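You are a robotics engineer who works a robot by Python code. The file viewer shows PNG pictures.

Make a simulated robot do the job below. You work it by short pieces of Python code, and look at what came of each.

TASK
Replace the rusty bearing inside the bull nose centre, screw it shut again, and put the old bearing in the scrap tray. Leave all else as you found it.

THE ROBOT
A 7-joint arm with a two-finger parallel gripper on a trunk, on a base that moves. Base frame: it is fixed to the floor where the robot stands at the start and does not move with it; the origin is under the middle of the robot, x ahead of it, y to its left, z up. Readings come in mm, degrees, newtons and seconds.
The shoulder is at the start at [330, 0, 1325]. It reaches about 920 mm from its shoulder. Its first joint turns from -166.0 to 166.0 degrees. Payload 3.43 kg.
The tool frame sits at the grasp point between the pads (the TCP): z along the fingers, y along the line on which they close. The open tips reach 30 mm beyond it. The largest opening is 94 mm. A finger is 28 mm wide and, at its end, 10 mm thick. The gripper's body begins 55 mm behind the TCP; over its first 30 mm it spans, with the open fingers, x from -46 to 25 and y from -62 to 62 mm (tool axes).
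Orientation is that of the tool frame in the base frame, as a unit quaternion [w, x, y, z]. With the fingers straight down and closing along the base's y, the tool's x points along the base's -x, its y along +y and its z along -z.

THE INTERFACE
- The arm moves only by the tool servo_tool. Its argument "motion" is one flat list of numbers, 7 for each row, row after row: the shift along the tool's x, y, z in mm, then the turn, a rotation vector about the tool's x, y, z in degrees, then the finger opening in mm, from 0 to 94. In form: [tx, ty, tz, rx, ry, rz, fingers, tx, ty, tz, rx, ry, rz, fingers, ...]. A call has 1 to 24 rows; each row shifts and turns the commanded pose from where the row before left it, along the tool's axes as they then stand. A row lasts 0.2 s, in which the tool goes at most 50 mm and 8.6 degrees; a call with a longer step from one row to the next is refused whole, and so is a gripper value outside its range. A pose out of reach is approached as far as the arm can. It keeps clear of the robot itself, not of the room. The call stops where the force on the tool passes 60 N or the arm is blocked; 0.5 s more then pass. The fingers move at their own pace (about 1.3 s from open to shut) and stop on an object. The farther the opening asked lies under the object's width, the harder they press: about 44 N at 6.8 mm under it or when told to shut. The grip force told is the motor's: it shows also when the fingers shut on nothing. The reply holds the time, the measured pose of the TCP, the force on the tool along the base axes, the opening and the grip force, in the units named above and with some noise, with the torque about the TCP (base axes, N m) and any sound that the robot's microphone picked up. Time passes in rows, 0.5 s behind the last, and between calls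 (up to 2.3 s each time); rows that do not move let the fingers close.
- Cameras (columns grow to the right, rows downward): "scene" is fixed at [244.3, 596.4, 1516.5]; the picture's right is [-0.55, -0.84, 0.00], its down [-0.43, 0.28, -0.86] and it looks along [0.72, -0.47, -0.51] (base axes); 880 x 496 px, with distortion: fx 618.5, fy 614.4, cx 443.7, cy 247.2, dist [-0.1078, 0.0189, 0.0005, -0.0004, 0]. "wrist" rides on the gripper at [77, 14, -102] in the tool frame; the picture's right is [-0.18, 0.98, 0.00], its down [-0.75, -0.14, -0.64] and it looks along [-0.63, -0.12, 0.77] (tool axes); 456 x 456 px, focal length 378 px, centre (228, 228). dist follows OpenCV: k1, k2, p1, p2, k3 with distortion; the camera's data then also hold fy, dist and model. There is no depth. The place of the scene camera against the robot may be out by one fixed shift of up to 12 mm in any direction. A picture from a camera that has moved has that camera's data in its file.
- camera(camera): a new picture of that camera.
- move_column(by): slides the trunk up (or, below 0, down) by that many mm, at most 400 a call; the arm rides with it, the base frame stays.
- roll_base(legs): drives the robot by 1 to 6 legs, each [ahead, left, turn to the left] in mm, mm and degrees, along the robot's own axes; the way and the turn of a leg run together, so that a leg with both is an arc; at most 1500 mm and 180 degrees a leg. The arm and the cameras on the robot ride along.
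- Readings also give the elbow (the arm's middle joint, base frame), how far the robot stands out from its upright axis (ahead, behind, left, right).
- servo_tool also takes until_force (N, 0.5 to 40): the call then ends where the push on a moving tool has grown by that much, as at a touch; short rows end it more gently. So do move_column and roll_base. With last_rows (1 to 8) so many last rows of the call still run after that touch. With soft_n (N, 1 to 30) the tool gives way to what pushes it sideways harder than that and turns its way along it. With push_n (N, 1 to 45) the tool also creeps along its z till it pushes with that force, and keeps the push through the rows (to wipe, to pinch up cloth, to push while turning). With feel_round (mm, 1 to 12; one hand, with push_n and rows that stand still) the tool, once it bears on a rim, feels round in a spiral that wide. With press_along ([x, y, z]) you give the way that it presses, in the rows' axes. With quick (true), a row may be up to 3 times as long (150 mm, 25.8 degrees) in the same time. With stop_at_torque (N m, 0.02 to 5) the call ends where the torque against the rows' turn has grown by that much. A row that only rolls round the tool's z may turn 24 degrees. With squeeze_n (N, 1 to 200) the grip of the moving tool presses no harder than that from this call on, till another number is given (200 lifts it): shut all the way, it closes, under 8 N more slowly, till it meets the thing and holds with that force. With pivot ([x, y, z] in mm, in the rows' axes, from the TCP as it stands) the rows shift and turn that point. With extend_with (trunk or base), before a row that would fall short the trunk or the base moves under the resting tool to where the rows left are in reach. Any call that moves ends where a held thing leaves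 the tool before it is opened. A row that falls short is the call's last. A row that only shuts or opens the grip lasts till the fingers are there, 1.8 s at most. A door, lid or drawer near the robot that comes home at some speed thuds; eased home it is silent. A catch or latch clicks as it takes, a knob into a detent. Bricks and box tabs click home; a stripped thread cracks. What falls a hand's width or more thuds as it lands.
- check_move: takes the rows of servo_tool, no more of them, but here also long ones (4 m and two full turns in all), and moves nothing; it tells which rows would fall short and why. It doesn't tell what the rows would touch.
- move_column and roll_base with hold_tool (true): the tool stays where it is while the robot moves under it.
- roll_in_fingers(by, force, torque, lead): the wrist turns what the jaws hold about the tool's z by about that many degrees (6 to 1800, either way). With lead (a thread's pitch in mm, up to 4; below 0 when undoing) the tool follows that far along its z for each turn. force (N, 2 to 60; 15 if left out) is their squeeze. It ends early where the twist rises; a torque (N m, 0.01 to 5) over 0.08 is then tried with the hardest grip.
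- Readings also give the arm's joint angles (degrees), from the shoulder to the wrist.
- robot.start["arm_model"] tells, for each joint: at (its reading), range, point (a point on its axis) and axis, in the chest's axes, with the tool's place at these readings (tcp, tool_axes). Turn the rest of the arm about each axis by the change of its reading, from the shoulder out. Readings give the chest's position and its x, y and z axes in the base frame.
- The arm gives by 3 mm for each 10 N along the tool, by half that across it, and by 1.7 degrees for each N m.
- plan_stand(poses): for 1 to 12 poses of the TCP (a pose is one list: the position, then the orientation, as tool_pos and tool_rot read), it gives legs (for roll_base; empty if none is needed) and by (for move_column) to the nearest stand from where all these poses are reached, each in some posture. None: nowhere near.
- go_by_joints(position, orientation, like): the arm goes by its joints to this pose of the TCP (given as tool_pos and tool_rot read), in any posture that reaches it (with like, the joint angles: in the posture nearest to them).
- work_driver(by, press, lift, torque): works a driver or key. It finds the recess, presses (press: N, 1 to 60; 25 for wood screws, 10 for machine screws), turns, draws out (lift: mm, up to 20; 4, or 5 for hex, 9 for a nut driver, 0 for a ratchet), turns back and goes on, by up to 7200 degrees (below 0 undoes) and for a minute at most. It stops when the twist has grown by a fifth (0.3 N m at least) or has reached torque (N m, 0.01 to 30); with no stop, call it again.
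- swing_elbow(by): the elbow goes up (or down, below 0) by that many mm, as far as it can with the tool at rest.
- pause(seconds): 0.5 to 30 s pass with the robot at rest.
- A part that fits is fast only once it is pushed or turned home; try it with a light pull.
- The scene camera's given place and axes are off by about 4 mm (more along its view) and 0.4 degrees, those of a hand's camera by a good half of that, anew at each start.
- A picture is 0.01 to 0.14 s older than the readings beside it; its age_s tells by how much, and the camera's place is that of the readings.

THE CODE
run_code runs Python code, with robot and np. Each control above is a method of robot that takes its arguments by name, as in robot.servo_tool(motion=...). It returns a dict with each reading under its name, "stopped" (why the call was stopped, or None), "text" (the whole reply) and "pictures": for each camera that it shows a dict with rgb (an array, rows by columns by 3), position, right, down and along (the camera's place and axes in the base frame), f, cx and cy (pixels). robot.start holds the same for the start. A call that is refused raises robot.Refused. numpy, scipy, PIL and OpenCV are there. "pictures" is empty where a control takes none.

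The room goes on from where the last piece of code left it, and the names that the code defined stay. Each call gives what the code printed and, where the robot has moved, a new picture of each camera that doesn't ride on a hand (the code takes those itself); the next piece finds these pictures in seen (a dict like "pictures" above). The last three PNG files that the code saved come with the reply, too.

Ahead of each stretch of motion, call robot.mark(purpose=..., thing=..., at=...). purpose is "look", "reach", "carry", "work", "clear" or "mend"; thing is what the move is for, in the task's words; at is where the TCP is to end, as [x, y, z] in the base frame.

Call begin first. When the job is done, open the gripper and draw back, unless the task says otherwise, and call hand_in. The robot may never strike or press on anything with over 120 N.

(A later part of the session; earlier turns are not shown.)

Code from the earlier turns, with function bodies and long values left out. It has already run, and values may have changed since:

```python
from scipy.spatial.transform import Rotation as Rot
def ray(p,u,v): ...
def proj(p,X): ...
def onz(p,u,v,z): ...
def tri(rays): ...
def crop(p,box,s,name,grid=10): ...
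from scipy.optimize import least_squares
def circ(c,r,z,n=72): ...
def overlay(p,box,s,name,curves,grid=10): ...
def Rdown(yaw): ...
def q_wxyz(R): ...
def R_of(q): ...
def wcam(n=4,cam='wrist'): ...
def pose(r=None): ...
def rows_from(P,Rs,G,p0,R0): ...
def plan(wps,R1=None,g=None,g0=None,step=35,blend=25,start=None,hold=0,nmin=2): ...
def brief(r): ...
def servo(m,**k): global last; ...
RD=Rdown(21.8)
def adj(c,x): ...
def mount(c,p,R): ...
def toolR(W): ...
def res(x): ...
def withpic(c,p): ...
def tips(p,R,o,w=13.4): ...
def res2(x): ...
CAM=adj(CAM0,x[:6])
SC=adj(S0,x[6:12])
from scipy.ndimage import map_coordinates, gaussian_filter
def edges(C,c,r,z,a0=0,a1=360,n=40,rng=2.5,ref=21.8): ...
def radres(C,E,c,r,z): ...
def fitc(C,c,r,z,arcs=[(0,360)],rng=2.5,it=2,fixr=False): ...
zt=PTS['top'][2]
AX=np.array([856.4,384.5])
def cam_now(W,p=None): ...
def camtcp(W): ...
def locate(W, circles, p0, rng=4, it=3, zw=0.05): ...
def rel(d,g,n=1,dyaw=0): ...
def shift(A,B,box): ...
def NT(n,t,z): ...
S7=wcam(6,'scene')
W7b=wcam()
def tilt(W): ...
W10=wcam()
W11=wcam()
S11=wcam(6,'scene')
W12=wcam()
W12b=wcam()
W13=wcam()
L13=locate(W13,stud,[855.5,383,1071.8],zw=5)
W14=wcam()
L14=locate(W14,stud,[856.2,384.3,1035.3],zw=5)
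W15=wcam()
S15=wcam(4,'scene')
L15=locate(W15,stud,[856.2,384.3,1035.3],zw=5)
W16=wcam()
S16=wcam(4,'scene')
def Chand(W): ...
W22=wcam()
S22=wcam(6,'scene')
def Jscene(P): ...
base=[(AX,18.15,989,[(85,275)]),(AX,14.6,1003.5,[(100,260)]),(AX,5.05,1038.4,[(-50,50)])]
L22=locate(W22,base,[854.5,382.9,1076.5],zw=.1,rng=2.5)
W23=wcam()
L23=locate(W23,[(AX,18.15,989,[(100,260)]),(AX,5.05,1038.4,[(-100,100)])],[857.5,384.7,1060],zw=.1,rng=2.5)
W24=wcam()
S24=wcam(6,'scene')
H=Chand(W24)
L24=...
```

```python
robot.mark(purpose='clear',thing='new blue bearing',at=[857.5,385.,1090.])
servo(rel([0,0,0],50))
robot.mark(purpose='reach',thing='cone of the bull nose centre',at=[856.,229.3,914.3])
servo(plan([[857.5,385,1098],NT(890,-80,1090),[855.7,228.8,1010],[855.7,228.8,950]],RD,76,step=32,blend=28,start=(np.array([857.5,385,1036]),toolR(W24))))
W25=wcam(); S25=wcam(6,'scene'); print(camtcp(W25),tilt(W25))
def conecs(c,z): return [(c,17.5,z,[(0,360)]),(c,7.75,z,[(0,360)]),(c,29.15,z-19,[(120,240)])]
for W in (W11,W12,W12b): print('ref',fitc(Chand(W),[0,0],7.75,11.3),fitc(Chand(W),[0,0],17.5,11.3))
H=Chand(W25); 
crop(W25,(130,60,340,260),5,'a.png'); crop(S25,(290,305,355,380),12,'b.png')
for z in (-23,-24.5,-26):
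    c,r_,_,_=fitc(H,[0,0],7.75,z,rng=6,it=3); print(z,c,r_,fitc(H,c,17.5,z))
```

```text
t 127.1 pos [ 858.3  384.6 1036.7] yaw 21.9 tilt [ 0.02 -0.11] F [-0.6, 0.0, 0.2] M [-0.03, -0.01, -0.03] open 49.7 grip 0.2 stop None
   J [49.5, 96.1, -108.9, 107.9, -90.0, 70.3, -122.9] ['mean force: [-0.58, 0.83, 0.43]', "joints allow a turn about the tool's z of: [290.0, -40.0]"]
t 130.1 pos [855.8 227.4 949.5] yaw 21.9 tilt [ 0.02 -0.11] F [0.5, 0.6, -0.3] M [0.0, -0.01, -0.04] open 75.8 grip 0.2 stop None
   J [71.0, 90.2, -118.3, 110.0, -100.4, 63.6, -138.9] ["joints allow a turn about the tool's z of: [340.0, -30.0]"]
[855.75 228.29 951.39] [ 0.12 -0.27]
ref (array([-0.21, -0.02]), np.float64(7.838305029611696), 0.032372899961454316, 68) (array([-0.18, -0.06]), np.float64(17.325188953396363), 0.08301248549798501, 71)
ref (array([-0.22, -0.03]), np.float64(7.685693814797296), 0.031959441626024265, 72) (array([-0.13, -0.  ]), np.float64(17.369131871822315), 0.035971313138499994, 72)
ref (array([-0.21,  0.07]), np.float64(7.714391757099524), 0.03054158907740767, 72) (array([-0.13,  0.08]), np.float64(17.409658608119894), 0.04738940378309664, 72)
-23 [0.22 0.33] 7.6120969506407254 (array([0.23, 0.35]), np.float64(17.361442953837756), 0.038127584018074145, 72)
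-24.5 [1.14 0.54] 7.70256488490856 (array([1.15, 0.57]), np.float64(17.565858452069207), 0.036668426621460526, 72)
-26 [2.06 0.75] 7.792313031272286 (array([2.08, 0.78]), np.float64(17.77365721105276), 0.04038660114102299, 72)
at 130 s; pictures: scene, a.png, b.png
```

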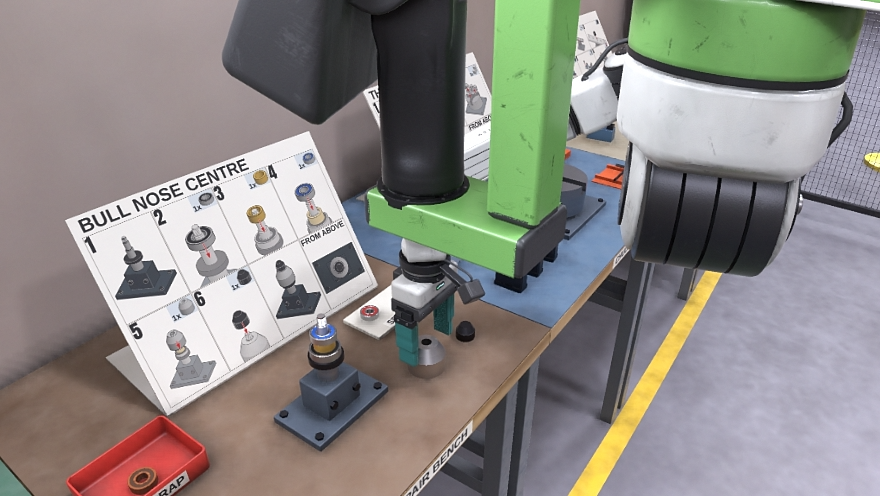

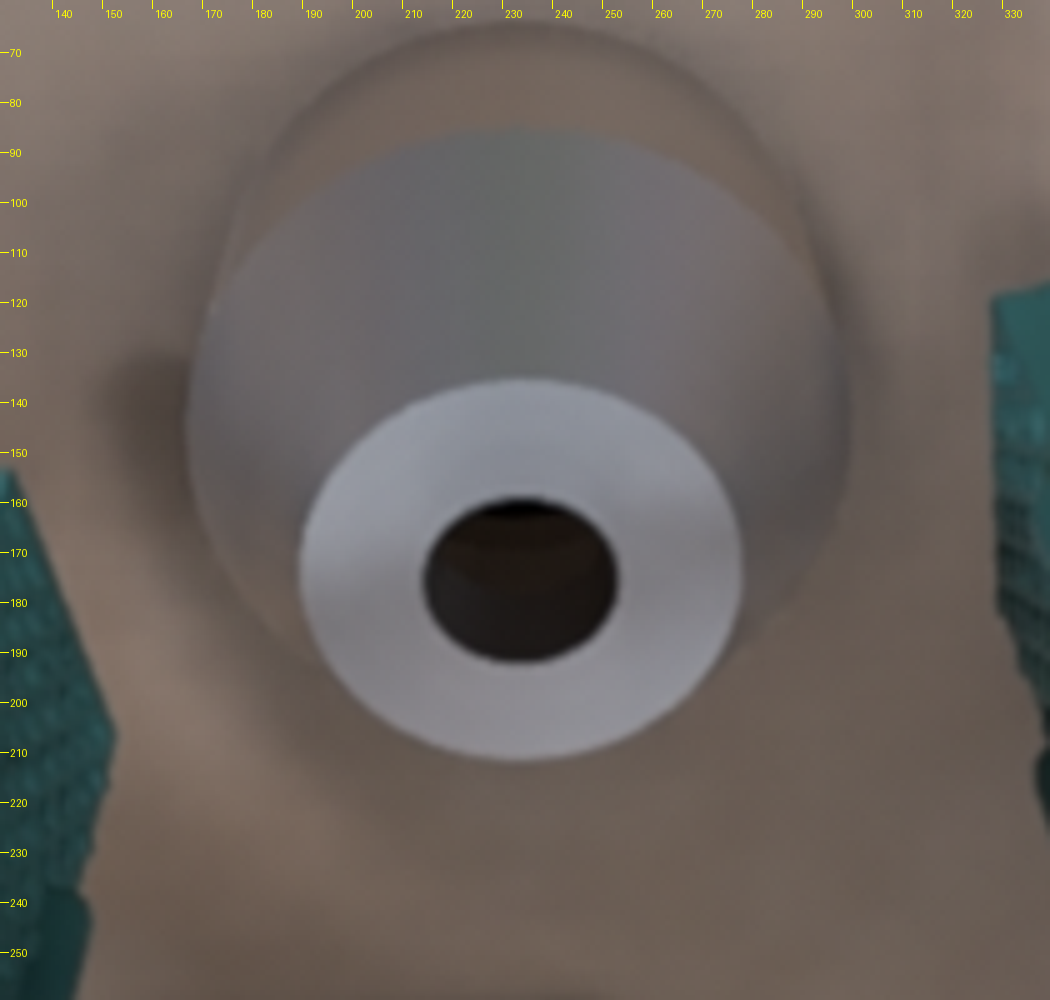

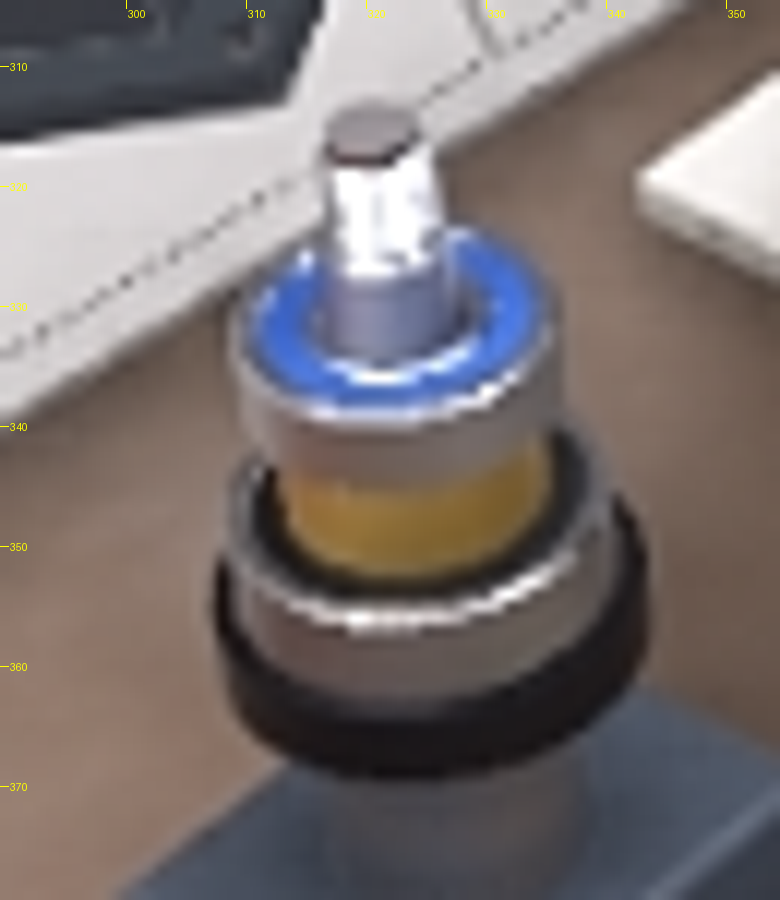

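```python
Rnow=Rot.from_quat([toolR(W).as_quat() for W in (W22,W23,W24,W25)]).mean()
servo(plan([[1.1,0.5,-35.6]],RD,72,start=(np.zeros(3),toolR(W25))))
W26=wcam(); c,r_,_,_=fitc(Chand(W26),[0,0],7.75,11.3,rng=5,it=3); print(c,r_,fitc(Chand(W26),c,17.5,11.3),tilt(W26))
d=np.r_[(c-[-.2,0])*.7,0]
servo(rel(d if np.linalg.norm(d)<2 else [0,0,0],0),squeeze_n=35)
W27=wcam(); print(fitc(Chand(W27),[0,0],7.75,11.3,rng=4,it=3),camtcp(W27),tilt(W27))
robot.mark(purpose='carry',thing='cone of the bull nose centre',at=[856.4,384.5,1015.])
ps=(camtcp(W27)+[.5,-1,-.5]+pose()[0])/2; print(ps)
servo(plan([[*ps[:2],1000],NT(885,-90,1095),[*AX,1095],[*AX,1084]],None,0,step=30,blend=40,start=(ps,toolR(W27)),hold=1))
W28=wcam(); S28=wcam(6,'scene'); print(camtcp(W28),tilt(W28))
print(fitc(Chand(W28),[0,0],7.75,11.3,rng=3,it=3),fitc(Chand(W28),[0,0],17.4,11.3,rng=3,it=3))
print(shift(S11,S28,(280,245,335,300)))
crop(W28,(100,0,370,140),5,'a.png');crop(W11,(100,0,370,140),5,'b.png')
```

```text
t 131.2 pos [857.1 226.7 914.4] yaw 21.9 tilt [-0.25  0.07] F [0.3, -0.6, 0.7] M [0.04, 0.01, -0.03] open 71.6 grip 0.1 stop None
   J [69.9, 86.8, -121.1, 106.4, -102.7, 61.5, -139.8] ["joints allow a turn about the tool's z of: [340.0, -30.0]"]
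[-0.93  0.07] 7.718705000503066 (array([-0.8,  0.1]), np.float64(17.427367404747926), 0.04192309939162442, 72) [-0.39  0.13]
t 132.4 pos [856.7 228.7 914.4] yaw 21.6 tilt [-0.36  0.05] F [-1.3, -0.4, 1.8] M [0.06, 0.04, 0.04] open 57.8 grip 34.8 stop None
   J [69.9, 86.8, -121.1, 106.5, -102.8, 61.5, -139.2] ["joints allow a turn about the tool's z of: [340.0, -30.0]"]
(array([-0.16,  0.07]), np.float64(7.745823024684649), 0.0026373886324337903, 72) [856.26 229.3  913.92] [-0.37  0.02]
[856.73 228.5  913.91]
t 135.4 pos [ 856.4  383.8 1085.2] yaw 21.9 tilt [-0.18  0.32] F [0.7, -0.3, -4.7] M [-0.03, 0.03, 0.02] open 57.8 grip 35.1 stop None
   J [51.1, 100.8, -104.6, 109.8, -84.2, 72.4, -123.9] ["joints allow a turn about the tool's z of: [300.0, -40.0]"]
[ 855.27  384.19 1085.42] [-0.19  0.27]
(array([-0.14,  0.08]), np.float64(7.919686076535042), 0.040732715461541336, 67) (array([-0.09,  0.  ]), np.float64(17.451021703104217), 0.06711430887287229, 69)
[ 0.41  1.68  1.01 -0.26]
at 135 s; pictures: scene, a.png, b.png
```

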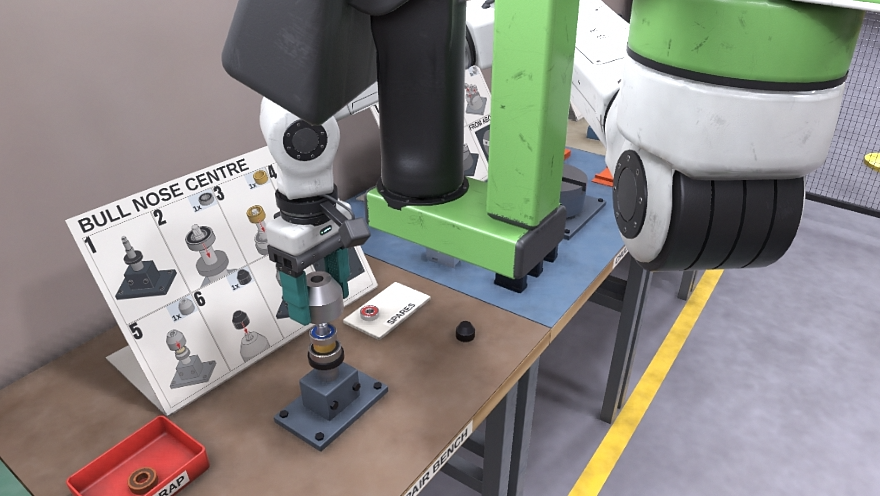

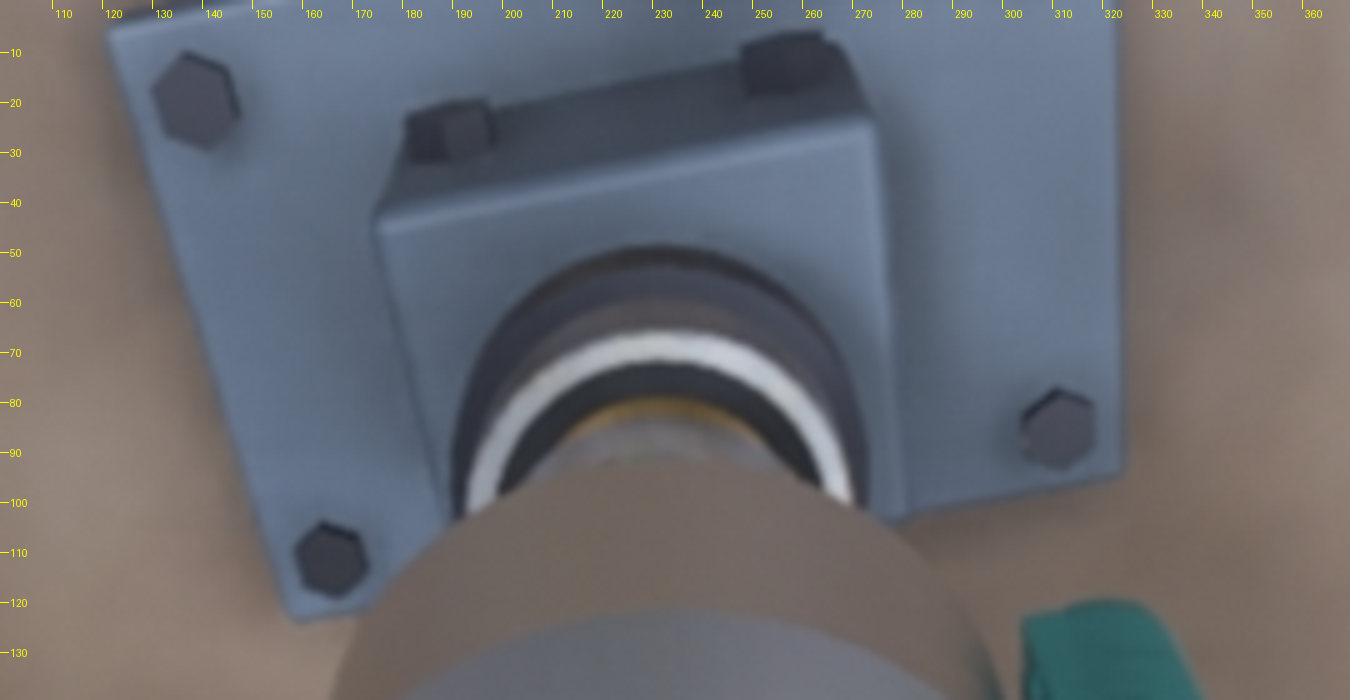

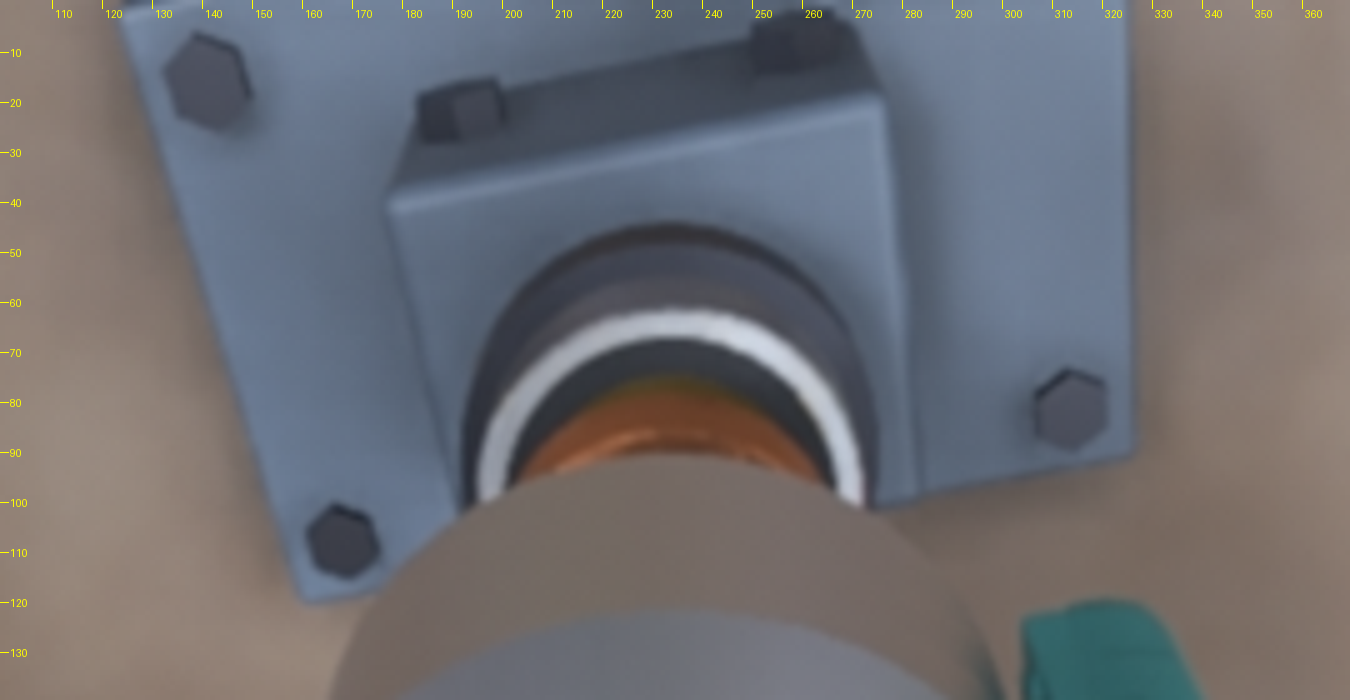

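```python
b1=[(AX,18.15,989,[(95,265)])]
for W,p0_ in ((W11,[856.6,383.6,1086]),(W28,[855,384,1084])):
    print(locate(W,b1,p0_,zw=.1,rng=2.5),locate(W,b1,p0_,zw=50,rng=2.5))
print(locate(W10,[(AX,5.05,1038.4,[(-80,70)])],[856.4,384.3,1014],zw=50,rng=2.5))
def shift2(A,B,c,h,init):
    a=gaussian_filter(A['rgb'].astype(float).mean(2),.8); b=gaussian_filter(B['rgb'].astype(float).mean(2),.8)
    v,u=np.mgrid[int(c[1])-h:int(c[1])+h+1,int(c[0])-h:int(c[0])+h+1]
    f=lambda y:(map_coordinates(b,[v+y[1],u+y[0]],order=3)*y[2]+y[3]-a[v,u]).ravel()
    return least_squares(f,[*init,1,0],loss='soft_l1',f_scale=3).x[:2]
def relpose(A,pA,B,pB,feats):
    CA=cam_now(A,pA); RB=toolR(B); P=[];Q=[]
    for u,v,z,h in feats:
        X=onz(CA,u,v,z); q=proj(mount(CAM,np.array(pB,float),RB),X)[0]
        s=shift2(A,B,(u,v),h,q-[u,v]); P.append(X); Q.append(s+[u,v])
    P=np.array(P);Q=np.array(Q)
    f=lambda y: np.r_[(proj(mount(CAM,y[:3],Rot.from_rotvec(y[3:],degrees=True)*RB),P)-Q).ravel()/.15,y[3:]/.15]
    s=least_squares(f,[*pB,0,0,0],loss='soft_l1'); return s.x,np.abs(s.fun).max()
print(relpose(W11,[856.6,383.6,1086],W28,[855,384,1084],[(141,16,892,11),(168,108,892,9),(313,82,892,10),(178,41,937,7),(275,19,937,6),(234,64,989,9),(204,78,989,6),(262,78,989,6),(54,189,897,18)]))
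```

```text
(array([ 856.8 ,  383.21, 1086.34]), [0.0], 0.04875090878519117) (array([ 856.89,  383.24, 1086.  ]), [-0.0], 0.04814597215558791)
(array([ 855.69,  383.76, 1083.5 ]), [0.0], 0.039739051430998984) (array([ 855.55,  383.72, 1084.  ]), [0.0], 0.00695417464642567)
(array([ 856.71,  384.07, 1014.  ]), [-0.01], 0.039104481332345564)
(array([ 855.34,  383.8 , 1084.08,    0.13,    0.07,   -0.05]), np.float64(3.8853680492301144))
at 135 s; pictures: none, as the robot has not moved
```

```python
servo(rel([0.9,0.1,-10],0,2)+rel([0,0,-44.5],0,9),until_force=4)
W29=wcam(); print(camtcp(W29),tilt(W29))
H=Chand(W29)
print(fitc(H,[0,0],17.4,11.3,rng=3,it=3))
crop(W29,(170,160,300,290),9,'a.png')
```

```text
t 138.0 pos [ 856.1  384.7 1030.6] yaw 21.9 tilt [-0.18  0.32] F [-0.7, -0.7, -4.7] M [-0.02, -0.03, -0.02] open 57.8 grip 35.4 stop None
   J [49.5, 96.2, -109.7, 108.0, -89.8, 69.2, -123.0] ["joints allow a turn about the tool's z of: [290.0, -50.0]"]
[ 855.65  384.05 1031.64] [-0.26  0.34]
(array([-0.05,  0.06]), np.float64(17.457935449279397), 0.07475388936079774, 69)
at 138 s; pictures: scene, a.png
```

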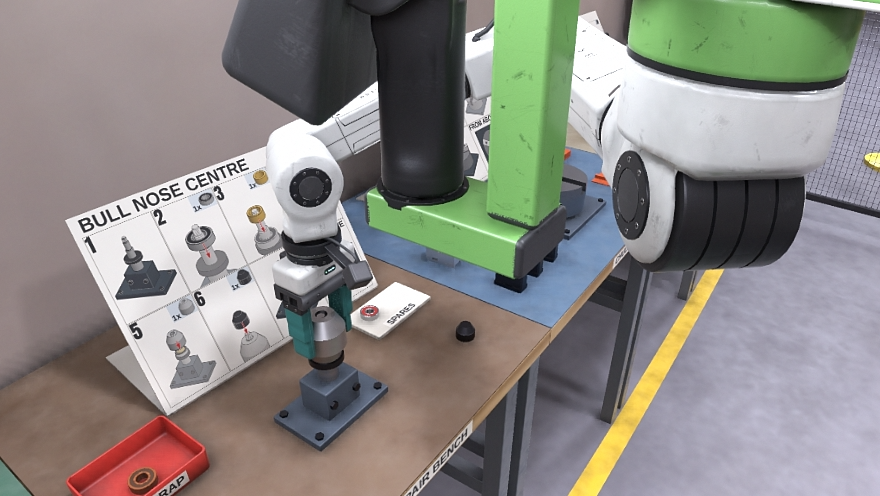

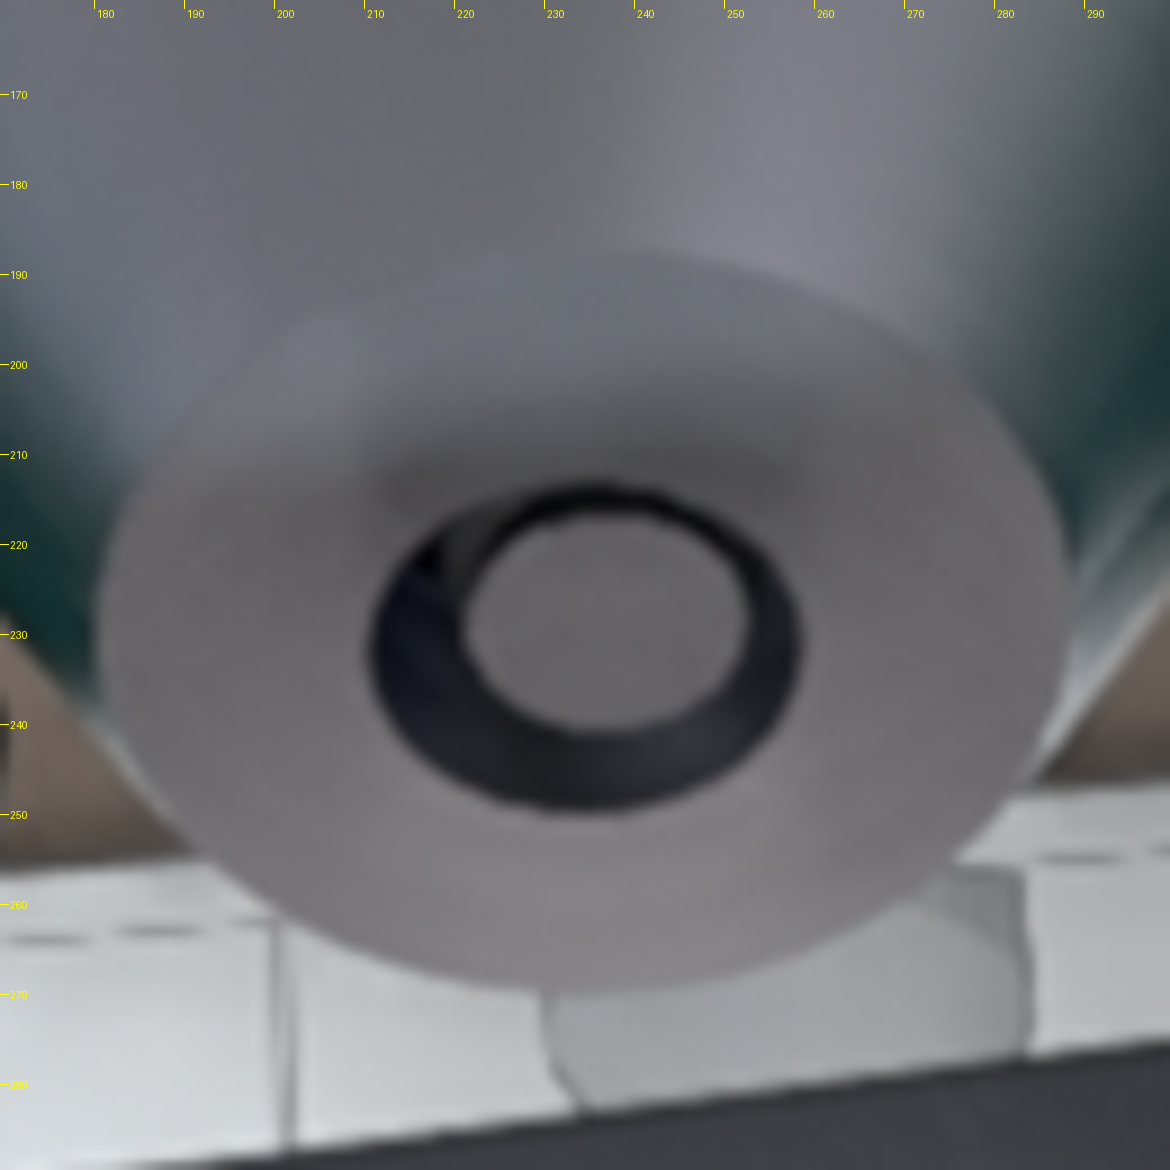

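```python
c0=onz(H,236.8,228.8,8.7); cs_,r_,_,_=fitc(H,c0,5.05,8.7,rng=2); print(cs_,r_,fitc(Chand(W10),[0,.3],5.05,24.2,[(-80,60)],2))
d=np.r_[cs_-[-.1,.06],-0.5]; print(d)
assert np.linalg.norm(d[:2])<1.8
servo(rel(d,0,1)+rel([0,0,-20],0,10),until_force=8)
W30=wcam(); S30=wcam(6,'scene'); print(camtcp(W30),tilt(W30))
print(fitc(Chand(W30),[0,0],17.4,11.3,rng=3,it=3),fitc(Chand(W30),[0,.3],5.05,24.2,[(-80,60)],3))
crop(W30,(170,160,300,290),7,'a.png');crop(W10,(170,160,300,290),7,'b.png'); crop(S30,(280,295,360,395),10,'c.png')
```

```text
[0.48 1.05] 5.16262881934547 (array([-0.  ,  0.51]), np.float64(4.9970405480112525), 0.043192343779171694, 27)
[ 0.58  0.99 -0.5 ]
t 140.9 pos [ 856.6  385.  1015. ] yaw 21.9 tilt [-0.18  0.32] F [-0.2, 0.2, -4.4] M [-0.03, 0.02, 0.01] open 57.8 grip 35.0 stop stopped in row 11: the force on the tool changed by as much as was asked; the commanded pose now lies on the row's line, as far along as the tool got
   J [48.8, 94.8, -111.0, 107.1, -91.2, 68.3, -122.8] ["joints allow a turn about the tool's z of: [290.0, -50.0]", "stopped in row 11: the force on the tool changed by as much as was asked; the commanded pose now lies on the row's line, as far along as the tool got"]
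[ 856.13  387.15 1016.82] [-0.28  0.35]
(array([0.07, 0.15]), np.float64(17.544161937694607), 0.09784252668422155, 68) (array([-0.14, -0.3 ]), np.float64(5.137935980800219), 0.07268841919035651, 26)
at 141 s; pictures: scene, a.png, b.png, c.png
```

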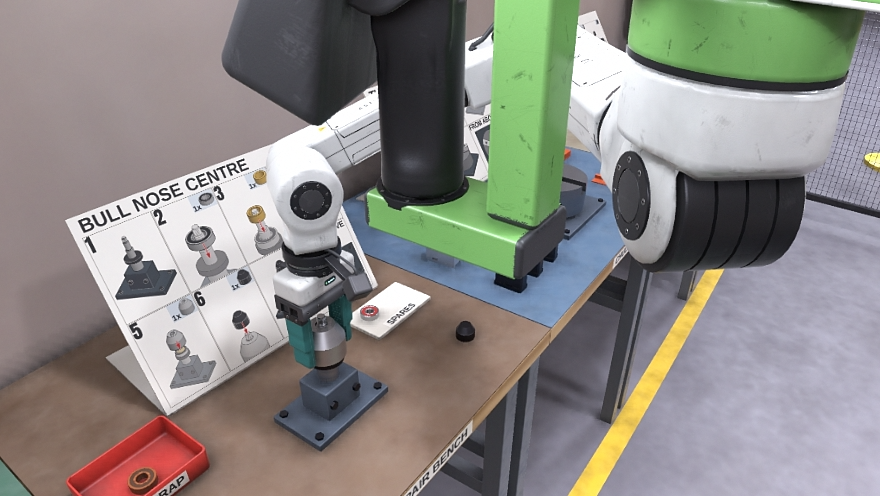

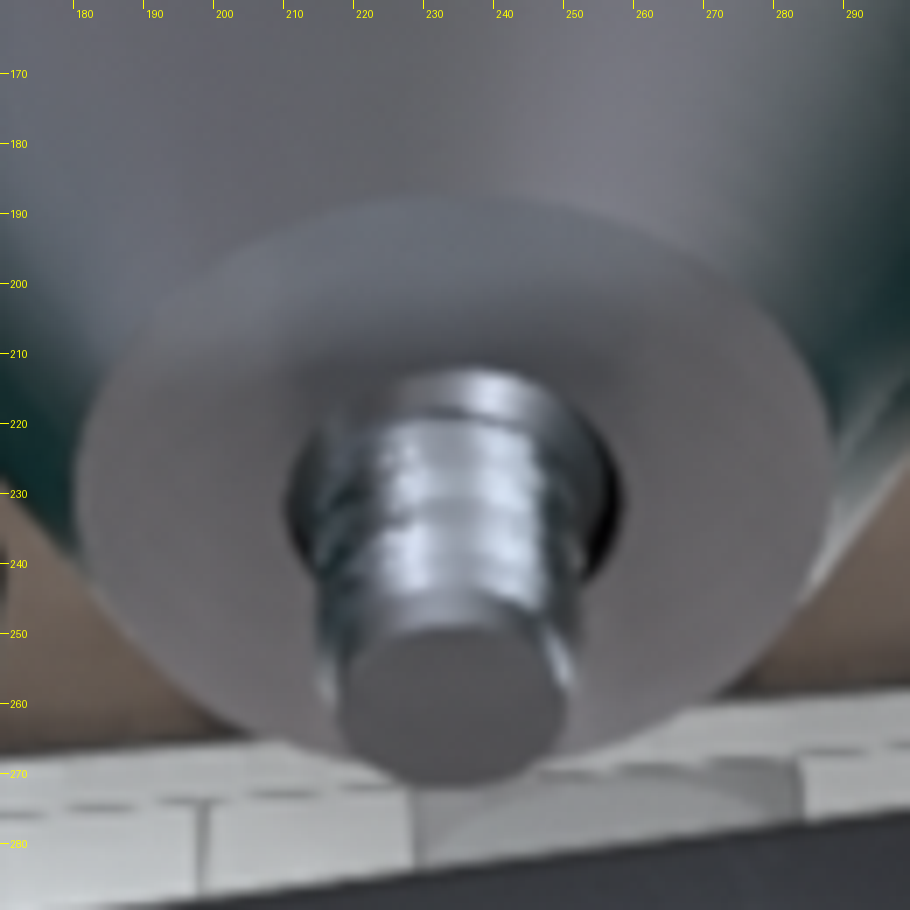

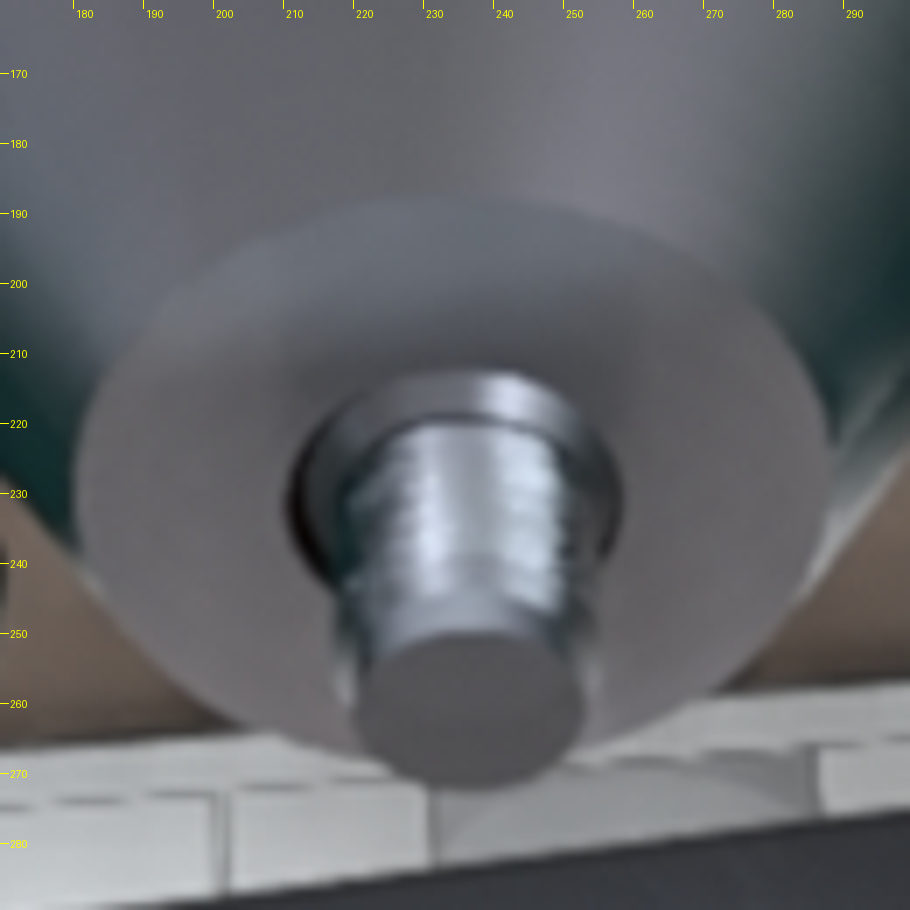

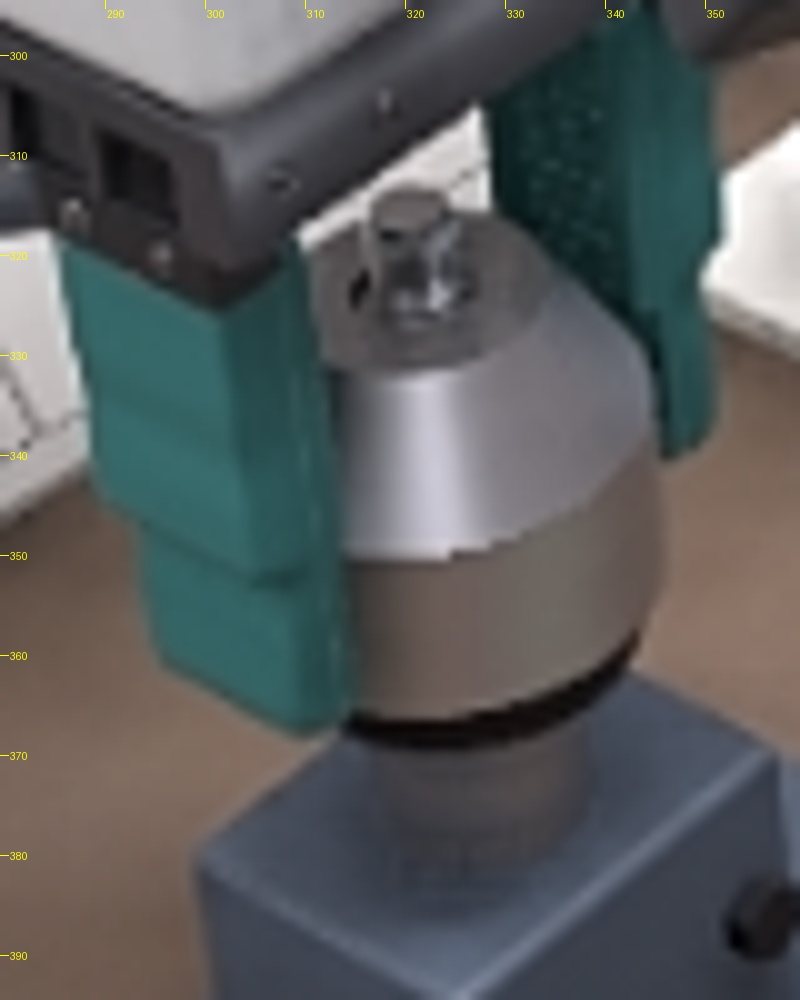

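```python
robot.mark(purpose='clear',thing='cone of the bull nose centre',at=[856.5,385.,1090.])
servo(rel([0,-0.2,-0.4],74))
robot.mark(purpose='reach',thing='cap nut of the bull nose centre',at=[883.5,137.5,910.3])
servo(plan([[856.5,385.2,1098],NT(885,-120,1085),[883.3,137.8,990],[883.3,137.8,938]],RD,74,step=32,blend=25,start=(np.array([856.5,385.2,1015]),Rot.from_quat([toolR(W).as_quat() for W in (W28,W29,W30)]).mean())))
W31=wcam(); S31=wcam(6,'scene'); print(camtcp(W31),tilt(W31))
print('cone shift',shift(S7,S31,(304,328,344,355)))
nutc=[(np.zeros(2),9.02,0,[(-60,60)]),(np.zeros(2),15.3,-25,[(110,250)]),(np.zeros(2),15.4,-10.5,[(55,90),(-90,-55)])]
print(locate(W7b,nutc,[-1,-.5,7.4]))
L31=locate(W31,nutc,[0,0,35.5],rng=5); print(L31)
overlay(cam_now(W31,L31[0]),(150,70,320,240),6,'a.png',[circ(c,r_,z) for c,r_,z,_ in nutc]); crop(S31,(280,295,360,395),10,'b.png')
```

```text
t 141.6 pos [ 856.5  384.6 1015.9] yaw 21.9 tilt [-0.18  0.32] F [-0.2, 0.2, -0.4] M [-0.01, -0.01, 0.01] open 73.6 grip 0.0 stop None
   J [48.9, 94.8, -111.1, 107.1, -91.3, 68.2, -122.8] ["joints allow a turn about the tool's z of: [290.0, -50.0]"]
t 145.0 pos [883.4 137.3 937.3] yaw 21.5 tilt [-0.07 -0.25] F [-0.2, 0.0, -0.4] M [0.01, 0.0, -0.05] open 73.6 grip 0.0 stop None
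   J [80.7, 89.6, -119.2, 102.3, -97.4, 61.9, -156.3] ["joints allow a turn about the tool's z of: [360.0, -10.0]"]
[882.81 138.21 938.37] [-0.11 -0.32]
cone shift [-0.49  0.06  1.01  0.02]
(array([-1.47, -0.22,  8.2 ]), [-0.04, -0.0, 0.21], 0.0841389584431278)
(array([-0.82, -0.13, 35.45]), [-0.15, -0.01, 0.05], 0.09516374981227216)
at 145 s; pictures: scene, a.png, b.png
```

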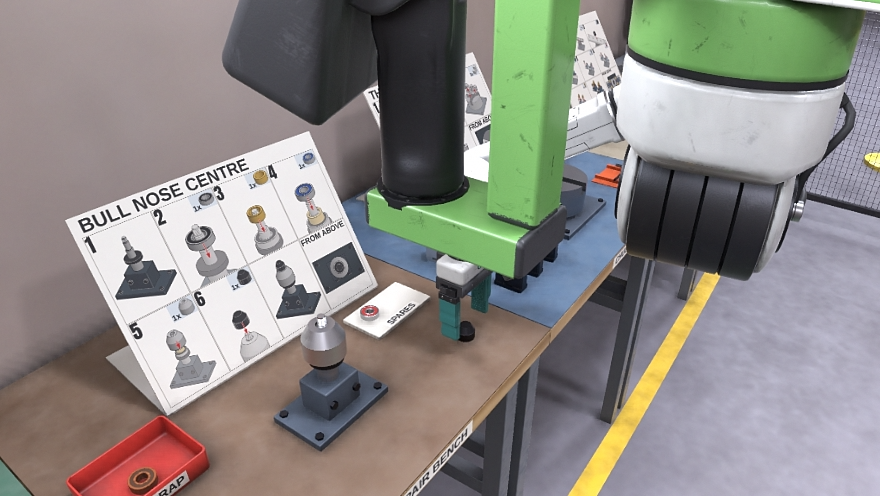

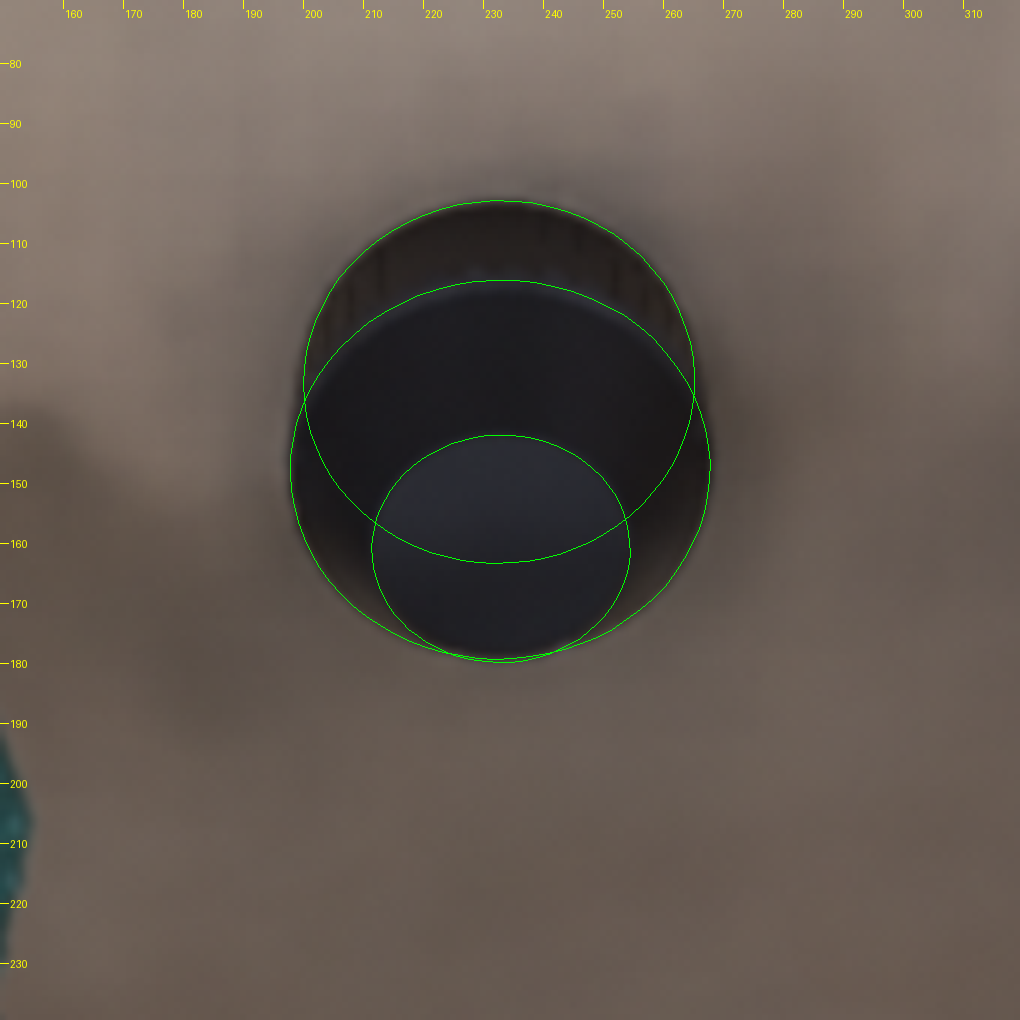

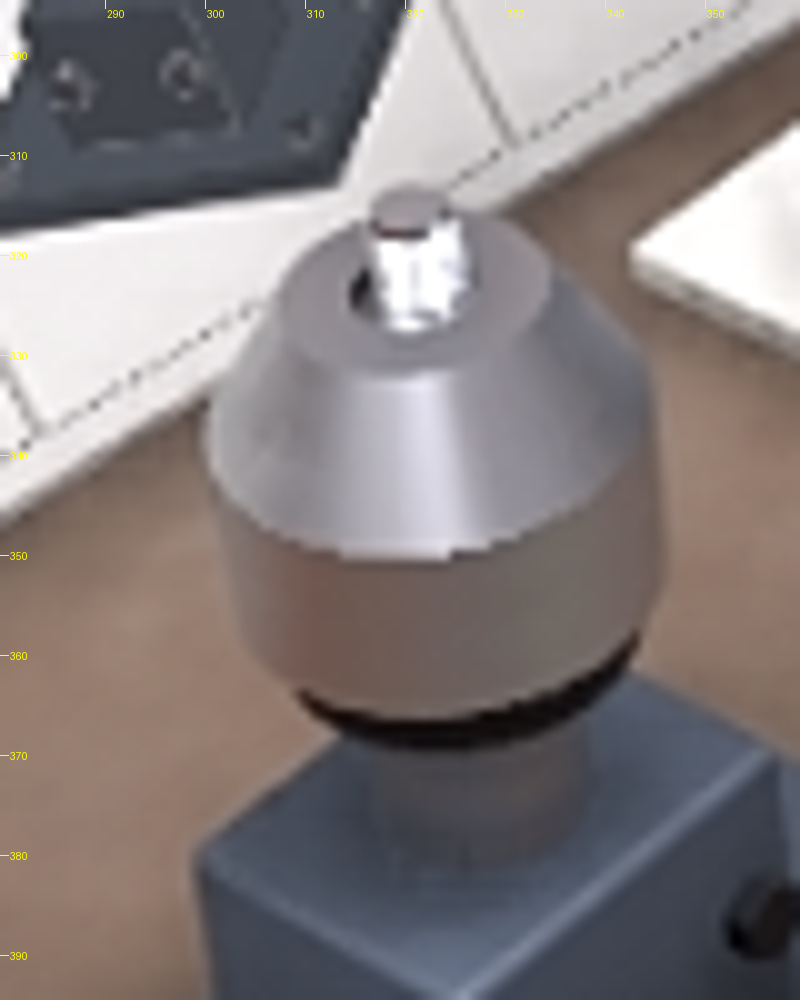

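```python
Rh=Rot.from_quat([toolR(W31).as_quat(),RD.as_quat()]).mean()
servo(plan([[-0.1,0,8.0]],Rh,46,step=14,start=(L31[0],toolR(W31))))
W32=wcam(); L32=locate(W32,nutc,[0,0,8],rng=4); print(L32,tilt(W32))
d=np.r_[-L32[0][:2]*.7,0]
servo(rel(d if np.linalg.norm(d)<2 else [0,0,0],0),squeeze_n=25)
W33=wcam(); L33=locate(W33,nutc[:2],[0,0,8],rng=3); print(L33,tilt(W33))
robot.mark(purpose='carry',thing='cap nut of the bull nose centre',at=[856.4,384.6,1068.])
ps=(camtcp(W33)+[.5,-1,-.5]+pose()[0])/2; print(ps)
servo(plan([[*ps[:2],985],NT(895,-90,1095),[*AX,1095],[*AX,1080]],RD,0,step=32,blend=40,start=(ps,toolR(W33)),hold=1))
W34=wcam(); S34=wcam(6,'scene'); print(camtcp(W34),tilt(W34))
print('nut',locate(W34,nutc[:2],[0,0,8],rng=3))
AXC=AX+[0.1,0.75]
cone2=[(AXC,17.5,zt-26,[(95,265)]),(AXC,29.15,zt-45,[(80,150),(210,280)])]
L34=locate(W34,cone2,[*AX,1079],rng=5); print(L34)
overlay(cam_now(W34,L34[0]),(130,20,340,240),5,'a.png',[circ(c,r_,z) for c,r_,z,_ in cone2]+[circ(AX,5,1038.3)]); crop(S34,(270,270,370,380),9,'b.png')
```

```text
t 146.3 pos [883.  138.  911.1] yaw 21.6 tilt [0. 0.] F [-0.1, 0.6, 0.5] M [-0.01, 0.0, -0.04] open 45.6 grip 0.1 stop None
   J [80.0, 87.0, -121.1, 99.8, -99.2, 60.0, -156.9] ["joints allow a turn about the tool's z of: [360.0, -10.0]"]
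(array([-0.55, -0.22,  9.04]), [-0.04, -0.04, 0.16], 0.08355191187489908) [-0.04 -0.02]
t 147.3 pos [883.4 137.9 911.5] yaw 21.6 tilt [0. 0.] F [0.2, -0.5, 0.4] M [-0.03, -0.01, -0.05] open 29.6 grip 22.8 stop None
   J [79.9, 87.0, -121.1, 99.7, -99.1, 60.0, -156.9] ["joints allow a turn about the tool's z of: [360.0, -10.0]"]
(array([-0.42,  0.04,  9.57]), [-0.0, -0.0], 0.04699613106261502) [-0.07 -0.04]
[883.39 137.6  911.5 ]
t 150.5 pos [ 856.   385.1 1078.3] yaw 21.9 tilt [0.18 0.27] F [0.2, -0.5, -0.3] M [-0.01, -0.02, 0.01] open 29.5 grip 21.4 stop None
   J [50.8, 100.4, -105.2, 109.9, -85.2, 71.9, -123.5] ["joints allow a turn about the tool's z of: [300.0, -40.0]"]
[ 855.36  384.93 1080.51] [0.08 0.39]
nut (array([0.67, 0.05, 6.97]), [0.03, 0.0], 0.08633597437969698)
(array([ 854.51,  384.24, 1078.8 ]), [-0.0, -0.0], 0.05223188047327909)
at 151 s; pictures: scene, a.png, b.png
```

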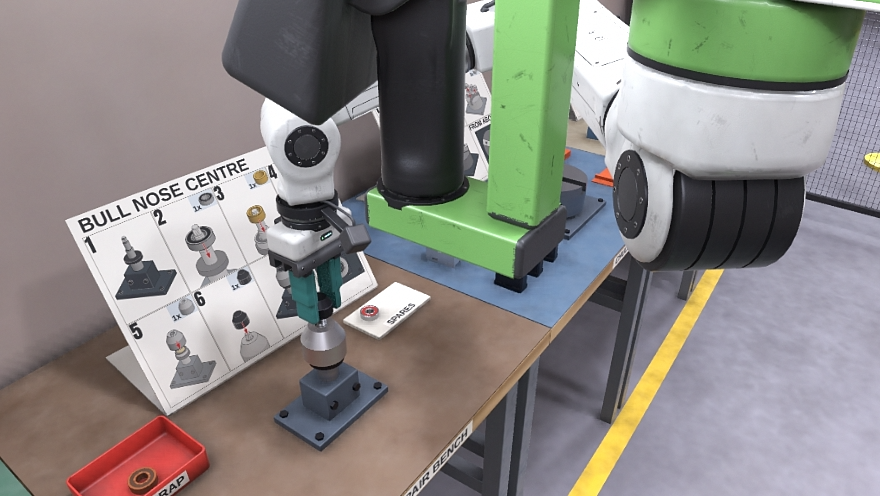

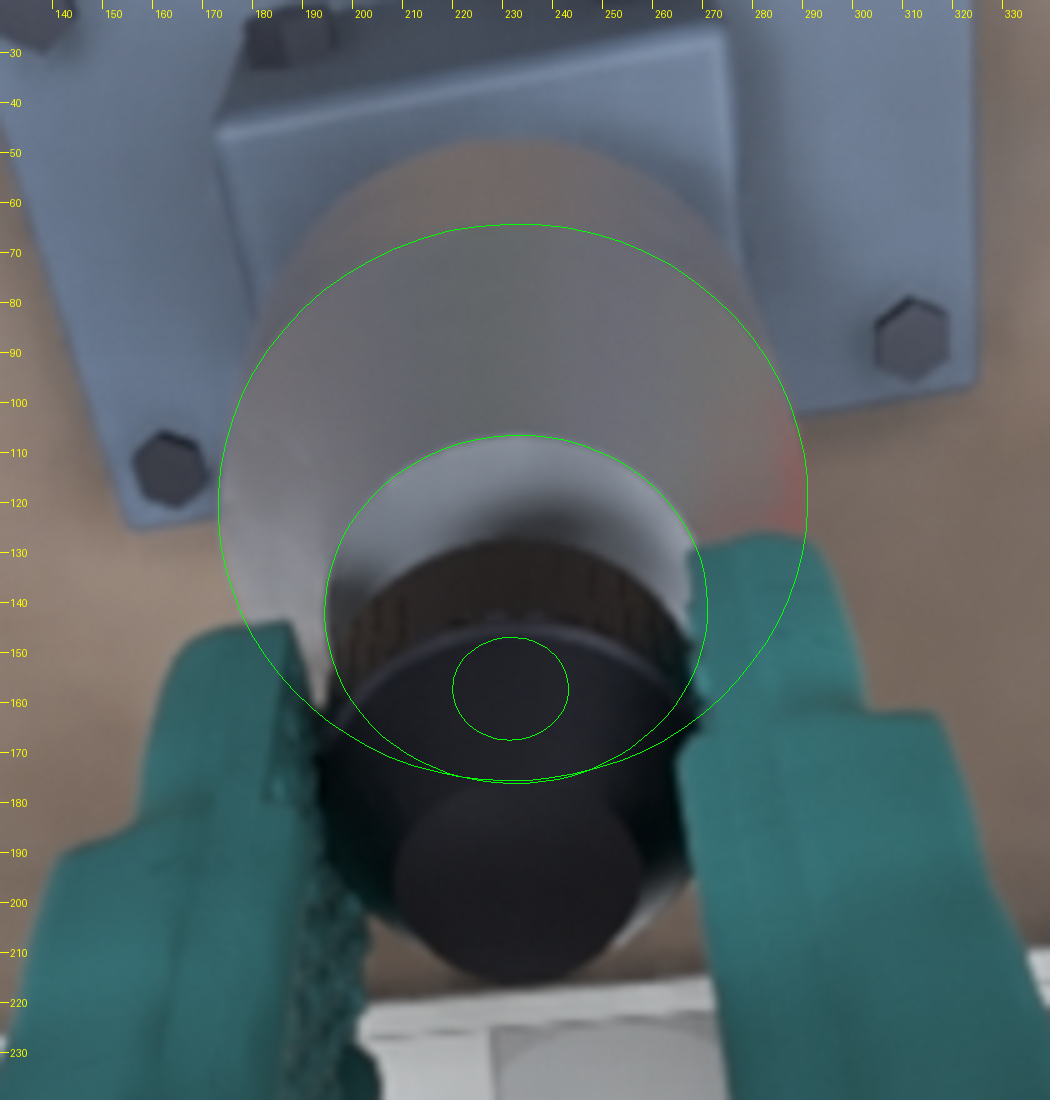

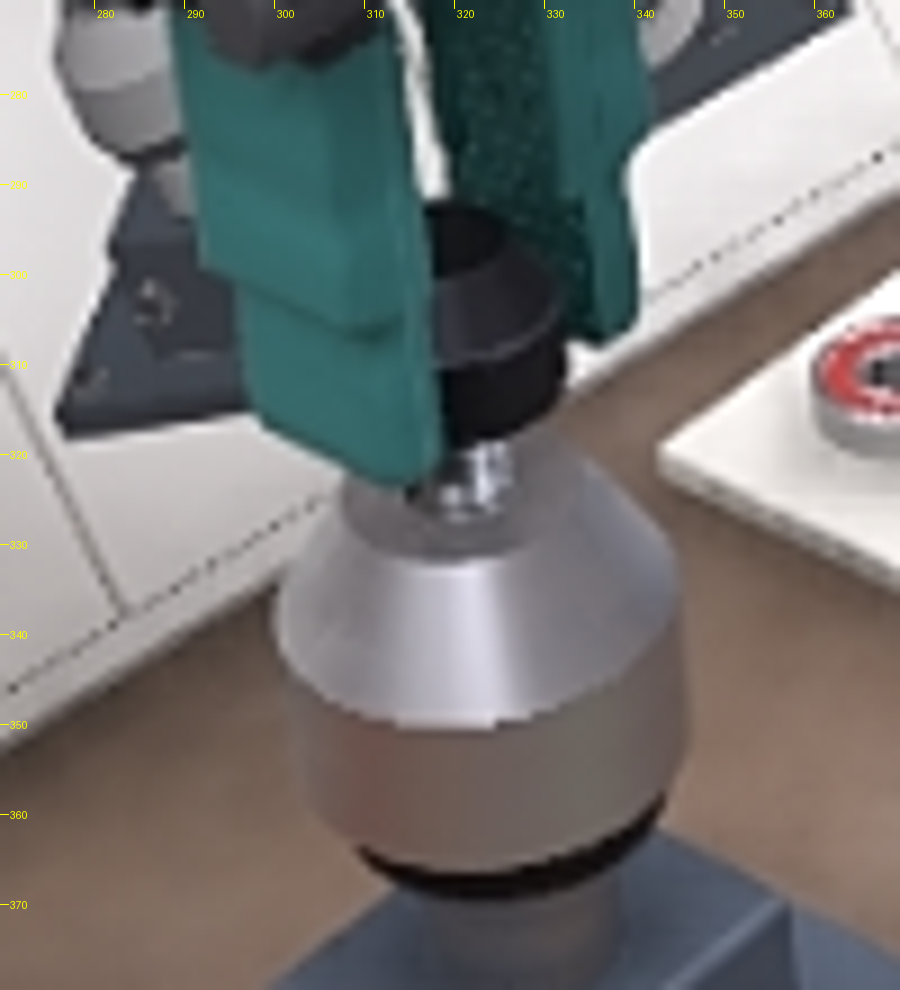

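```python
Rh=Rot.from_quat([toolR(W34).as_quat(),pose()[1].as_quat(),RD.as_quat()]).mean()
servo(plan([[856.1,384.4,1073.5]],RD,0,start=(L34[0],Rh),step=50))
W35=wcam(); L35=locate(W35,cone2,[*AX,1073.5],rng=4,zw=.5); print(L35,tilt(W35))
d=np.r_[(np.array([856.4,384.7])-L35[0][:2])*.7,-1]; print(d)
assert np.linalg.norm(d[:2])<1.5
servo(rel(d,0,1)+rel([0,0,-12],0,8),until_force=4)
W36=wcam(); S36=wcam(6,'scene'); print(camtcp(W36),tilt(W36))
L36=locate(W36,cone2,[*AX,pose()[0][2]],rng=4); print(L36)
crop(W36,(130,40,340,240),5,'a.png'); crop(S36,(270,270,370,380),9,'b.png')
```

```text
t 151.4 pos [ 856.4  384.8 1075.6] yaw 22.1 tilt [-0.09 -0.13] F [1.0, -0.2, -0.7] M [0.02, -0.01, -0.01] open 29.5 grip 21.4 stop None
   J [50.4, 100.0, -105.8, 109.3, -85.3, 72.0, -123.8] ["joints allow a turn about the tool's z of: [300.0, -40.0]"]
(array([ 855.79,  383.87, 1074.24]), [0.0, -0.0], 0.04630479766465001) [-0.07 -0.03]
[ 0.43  0.58 -1.  ]
t 153.2 pos [ 857.4  384.9 1069.3] yaw 22.1 tilt [-0.09 -0.13] F [-1.0, -0.5, -2.8] M [-0.04, 0.05, -0.02] open 29.5 grip 21.1 stop stopped in row 7: the force on the tool changed by as much as was asked; the commanded pose now lies on the row's line, as far along as the tool got
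   J [50.1, 99.4, -106.4, 108.9, -85.9, 71.7, -123.7] ["joints allow a turn about the tool's z of: [300.0, -40.0]", "stopped in row 7: the force on the tool changed by as much as was asked; the commanded pose now lies on the row's line, as far along as the tool got"]
[ 856.94  386.3  1067.94] [-0.18 -0.08]
(array([ 856.25,  384.77, 1067.77]), [-0.01, 0.01], 0.07357502663605331)
at 153 s; pictures: scene, a.png, b.png
```

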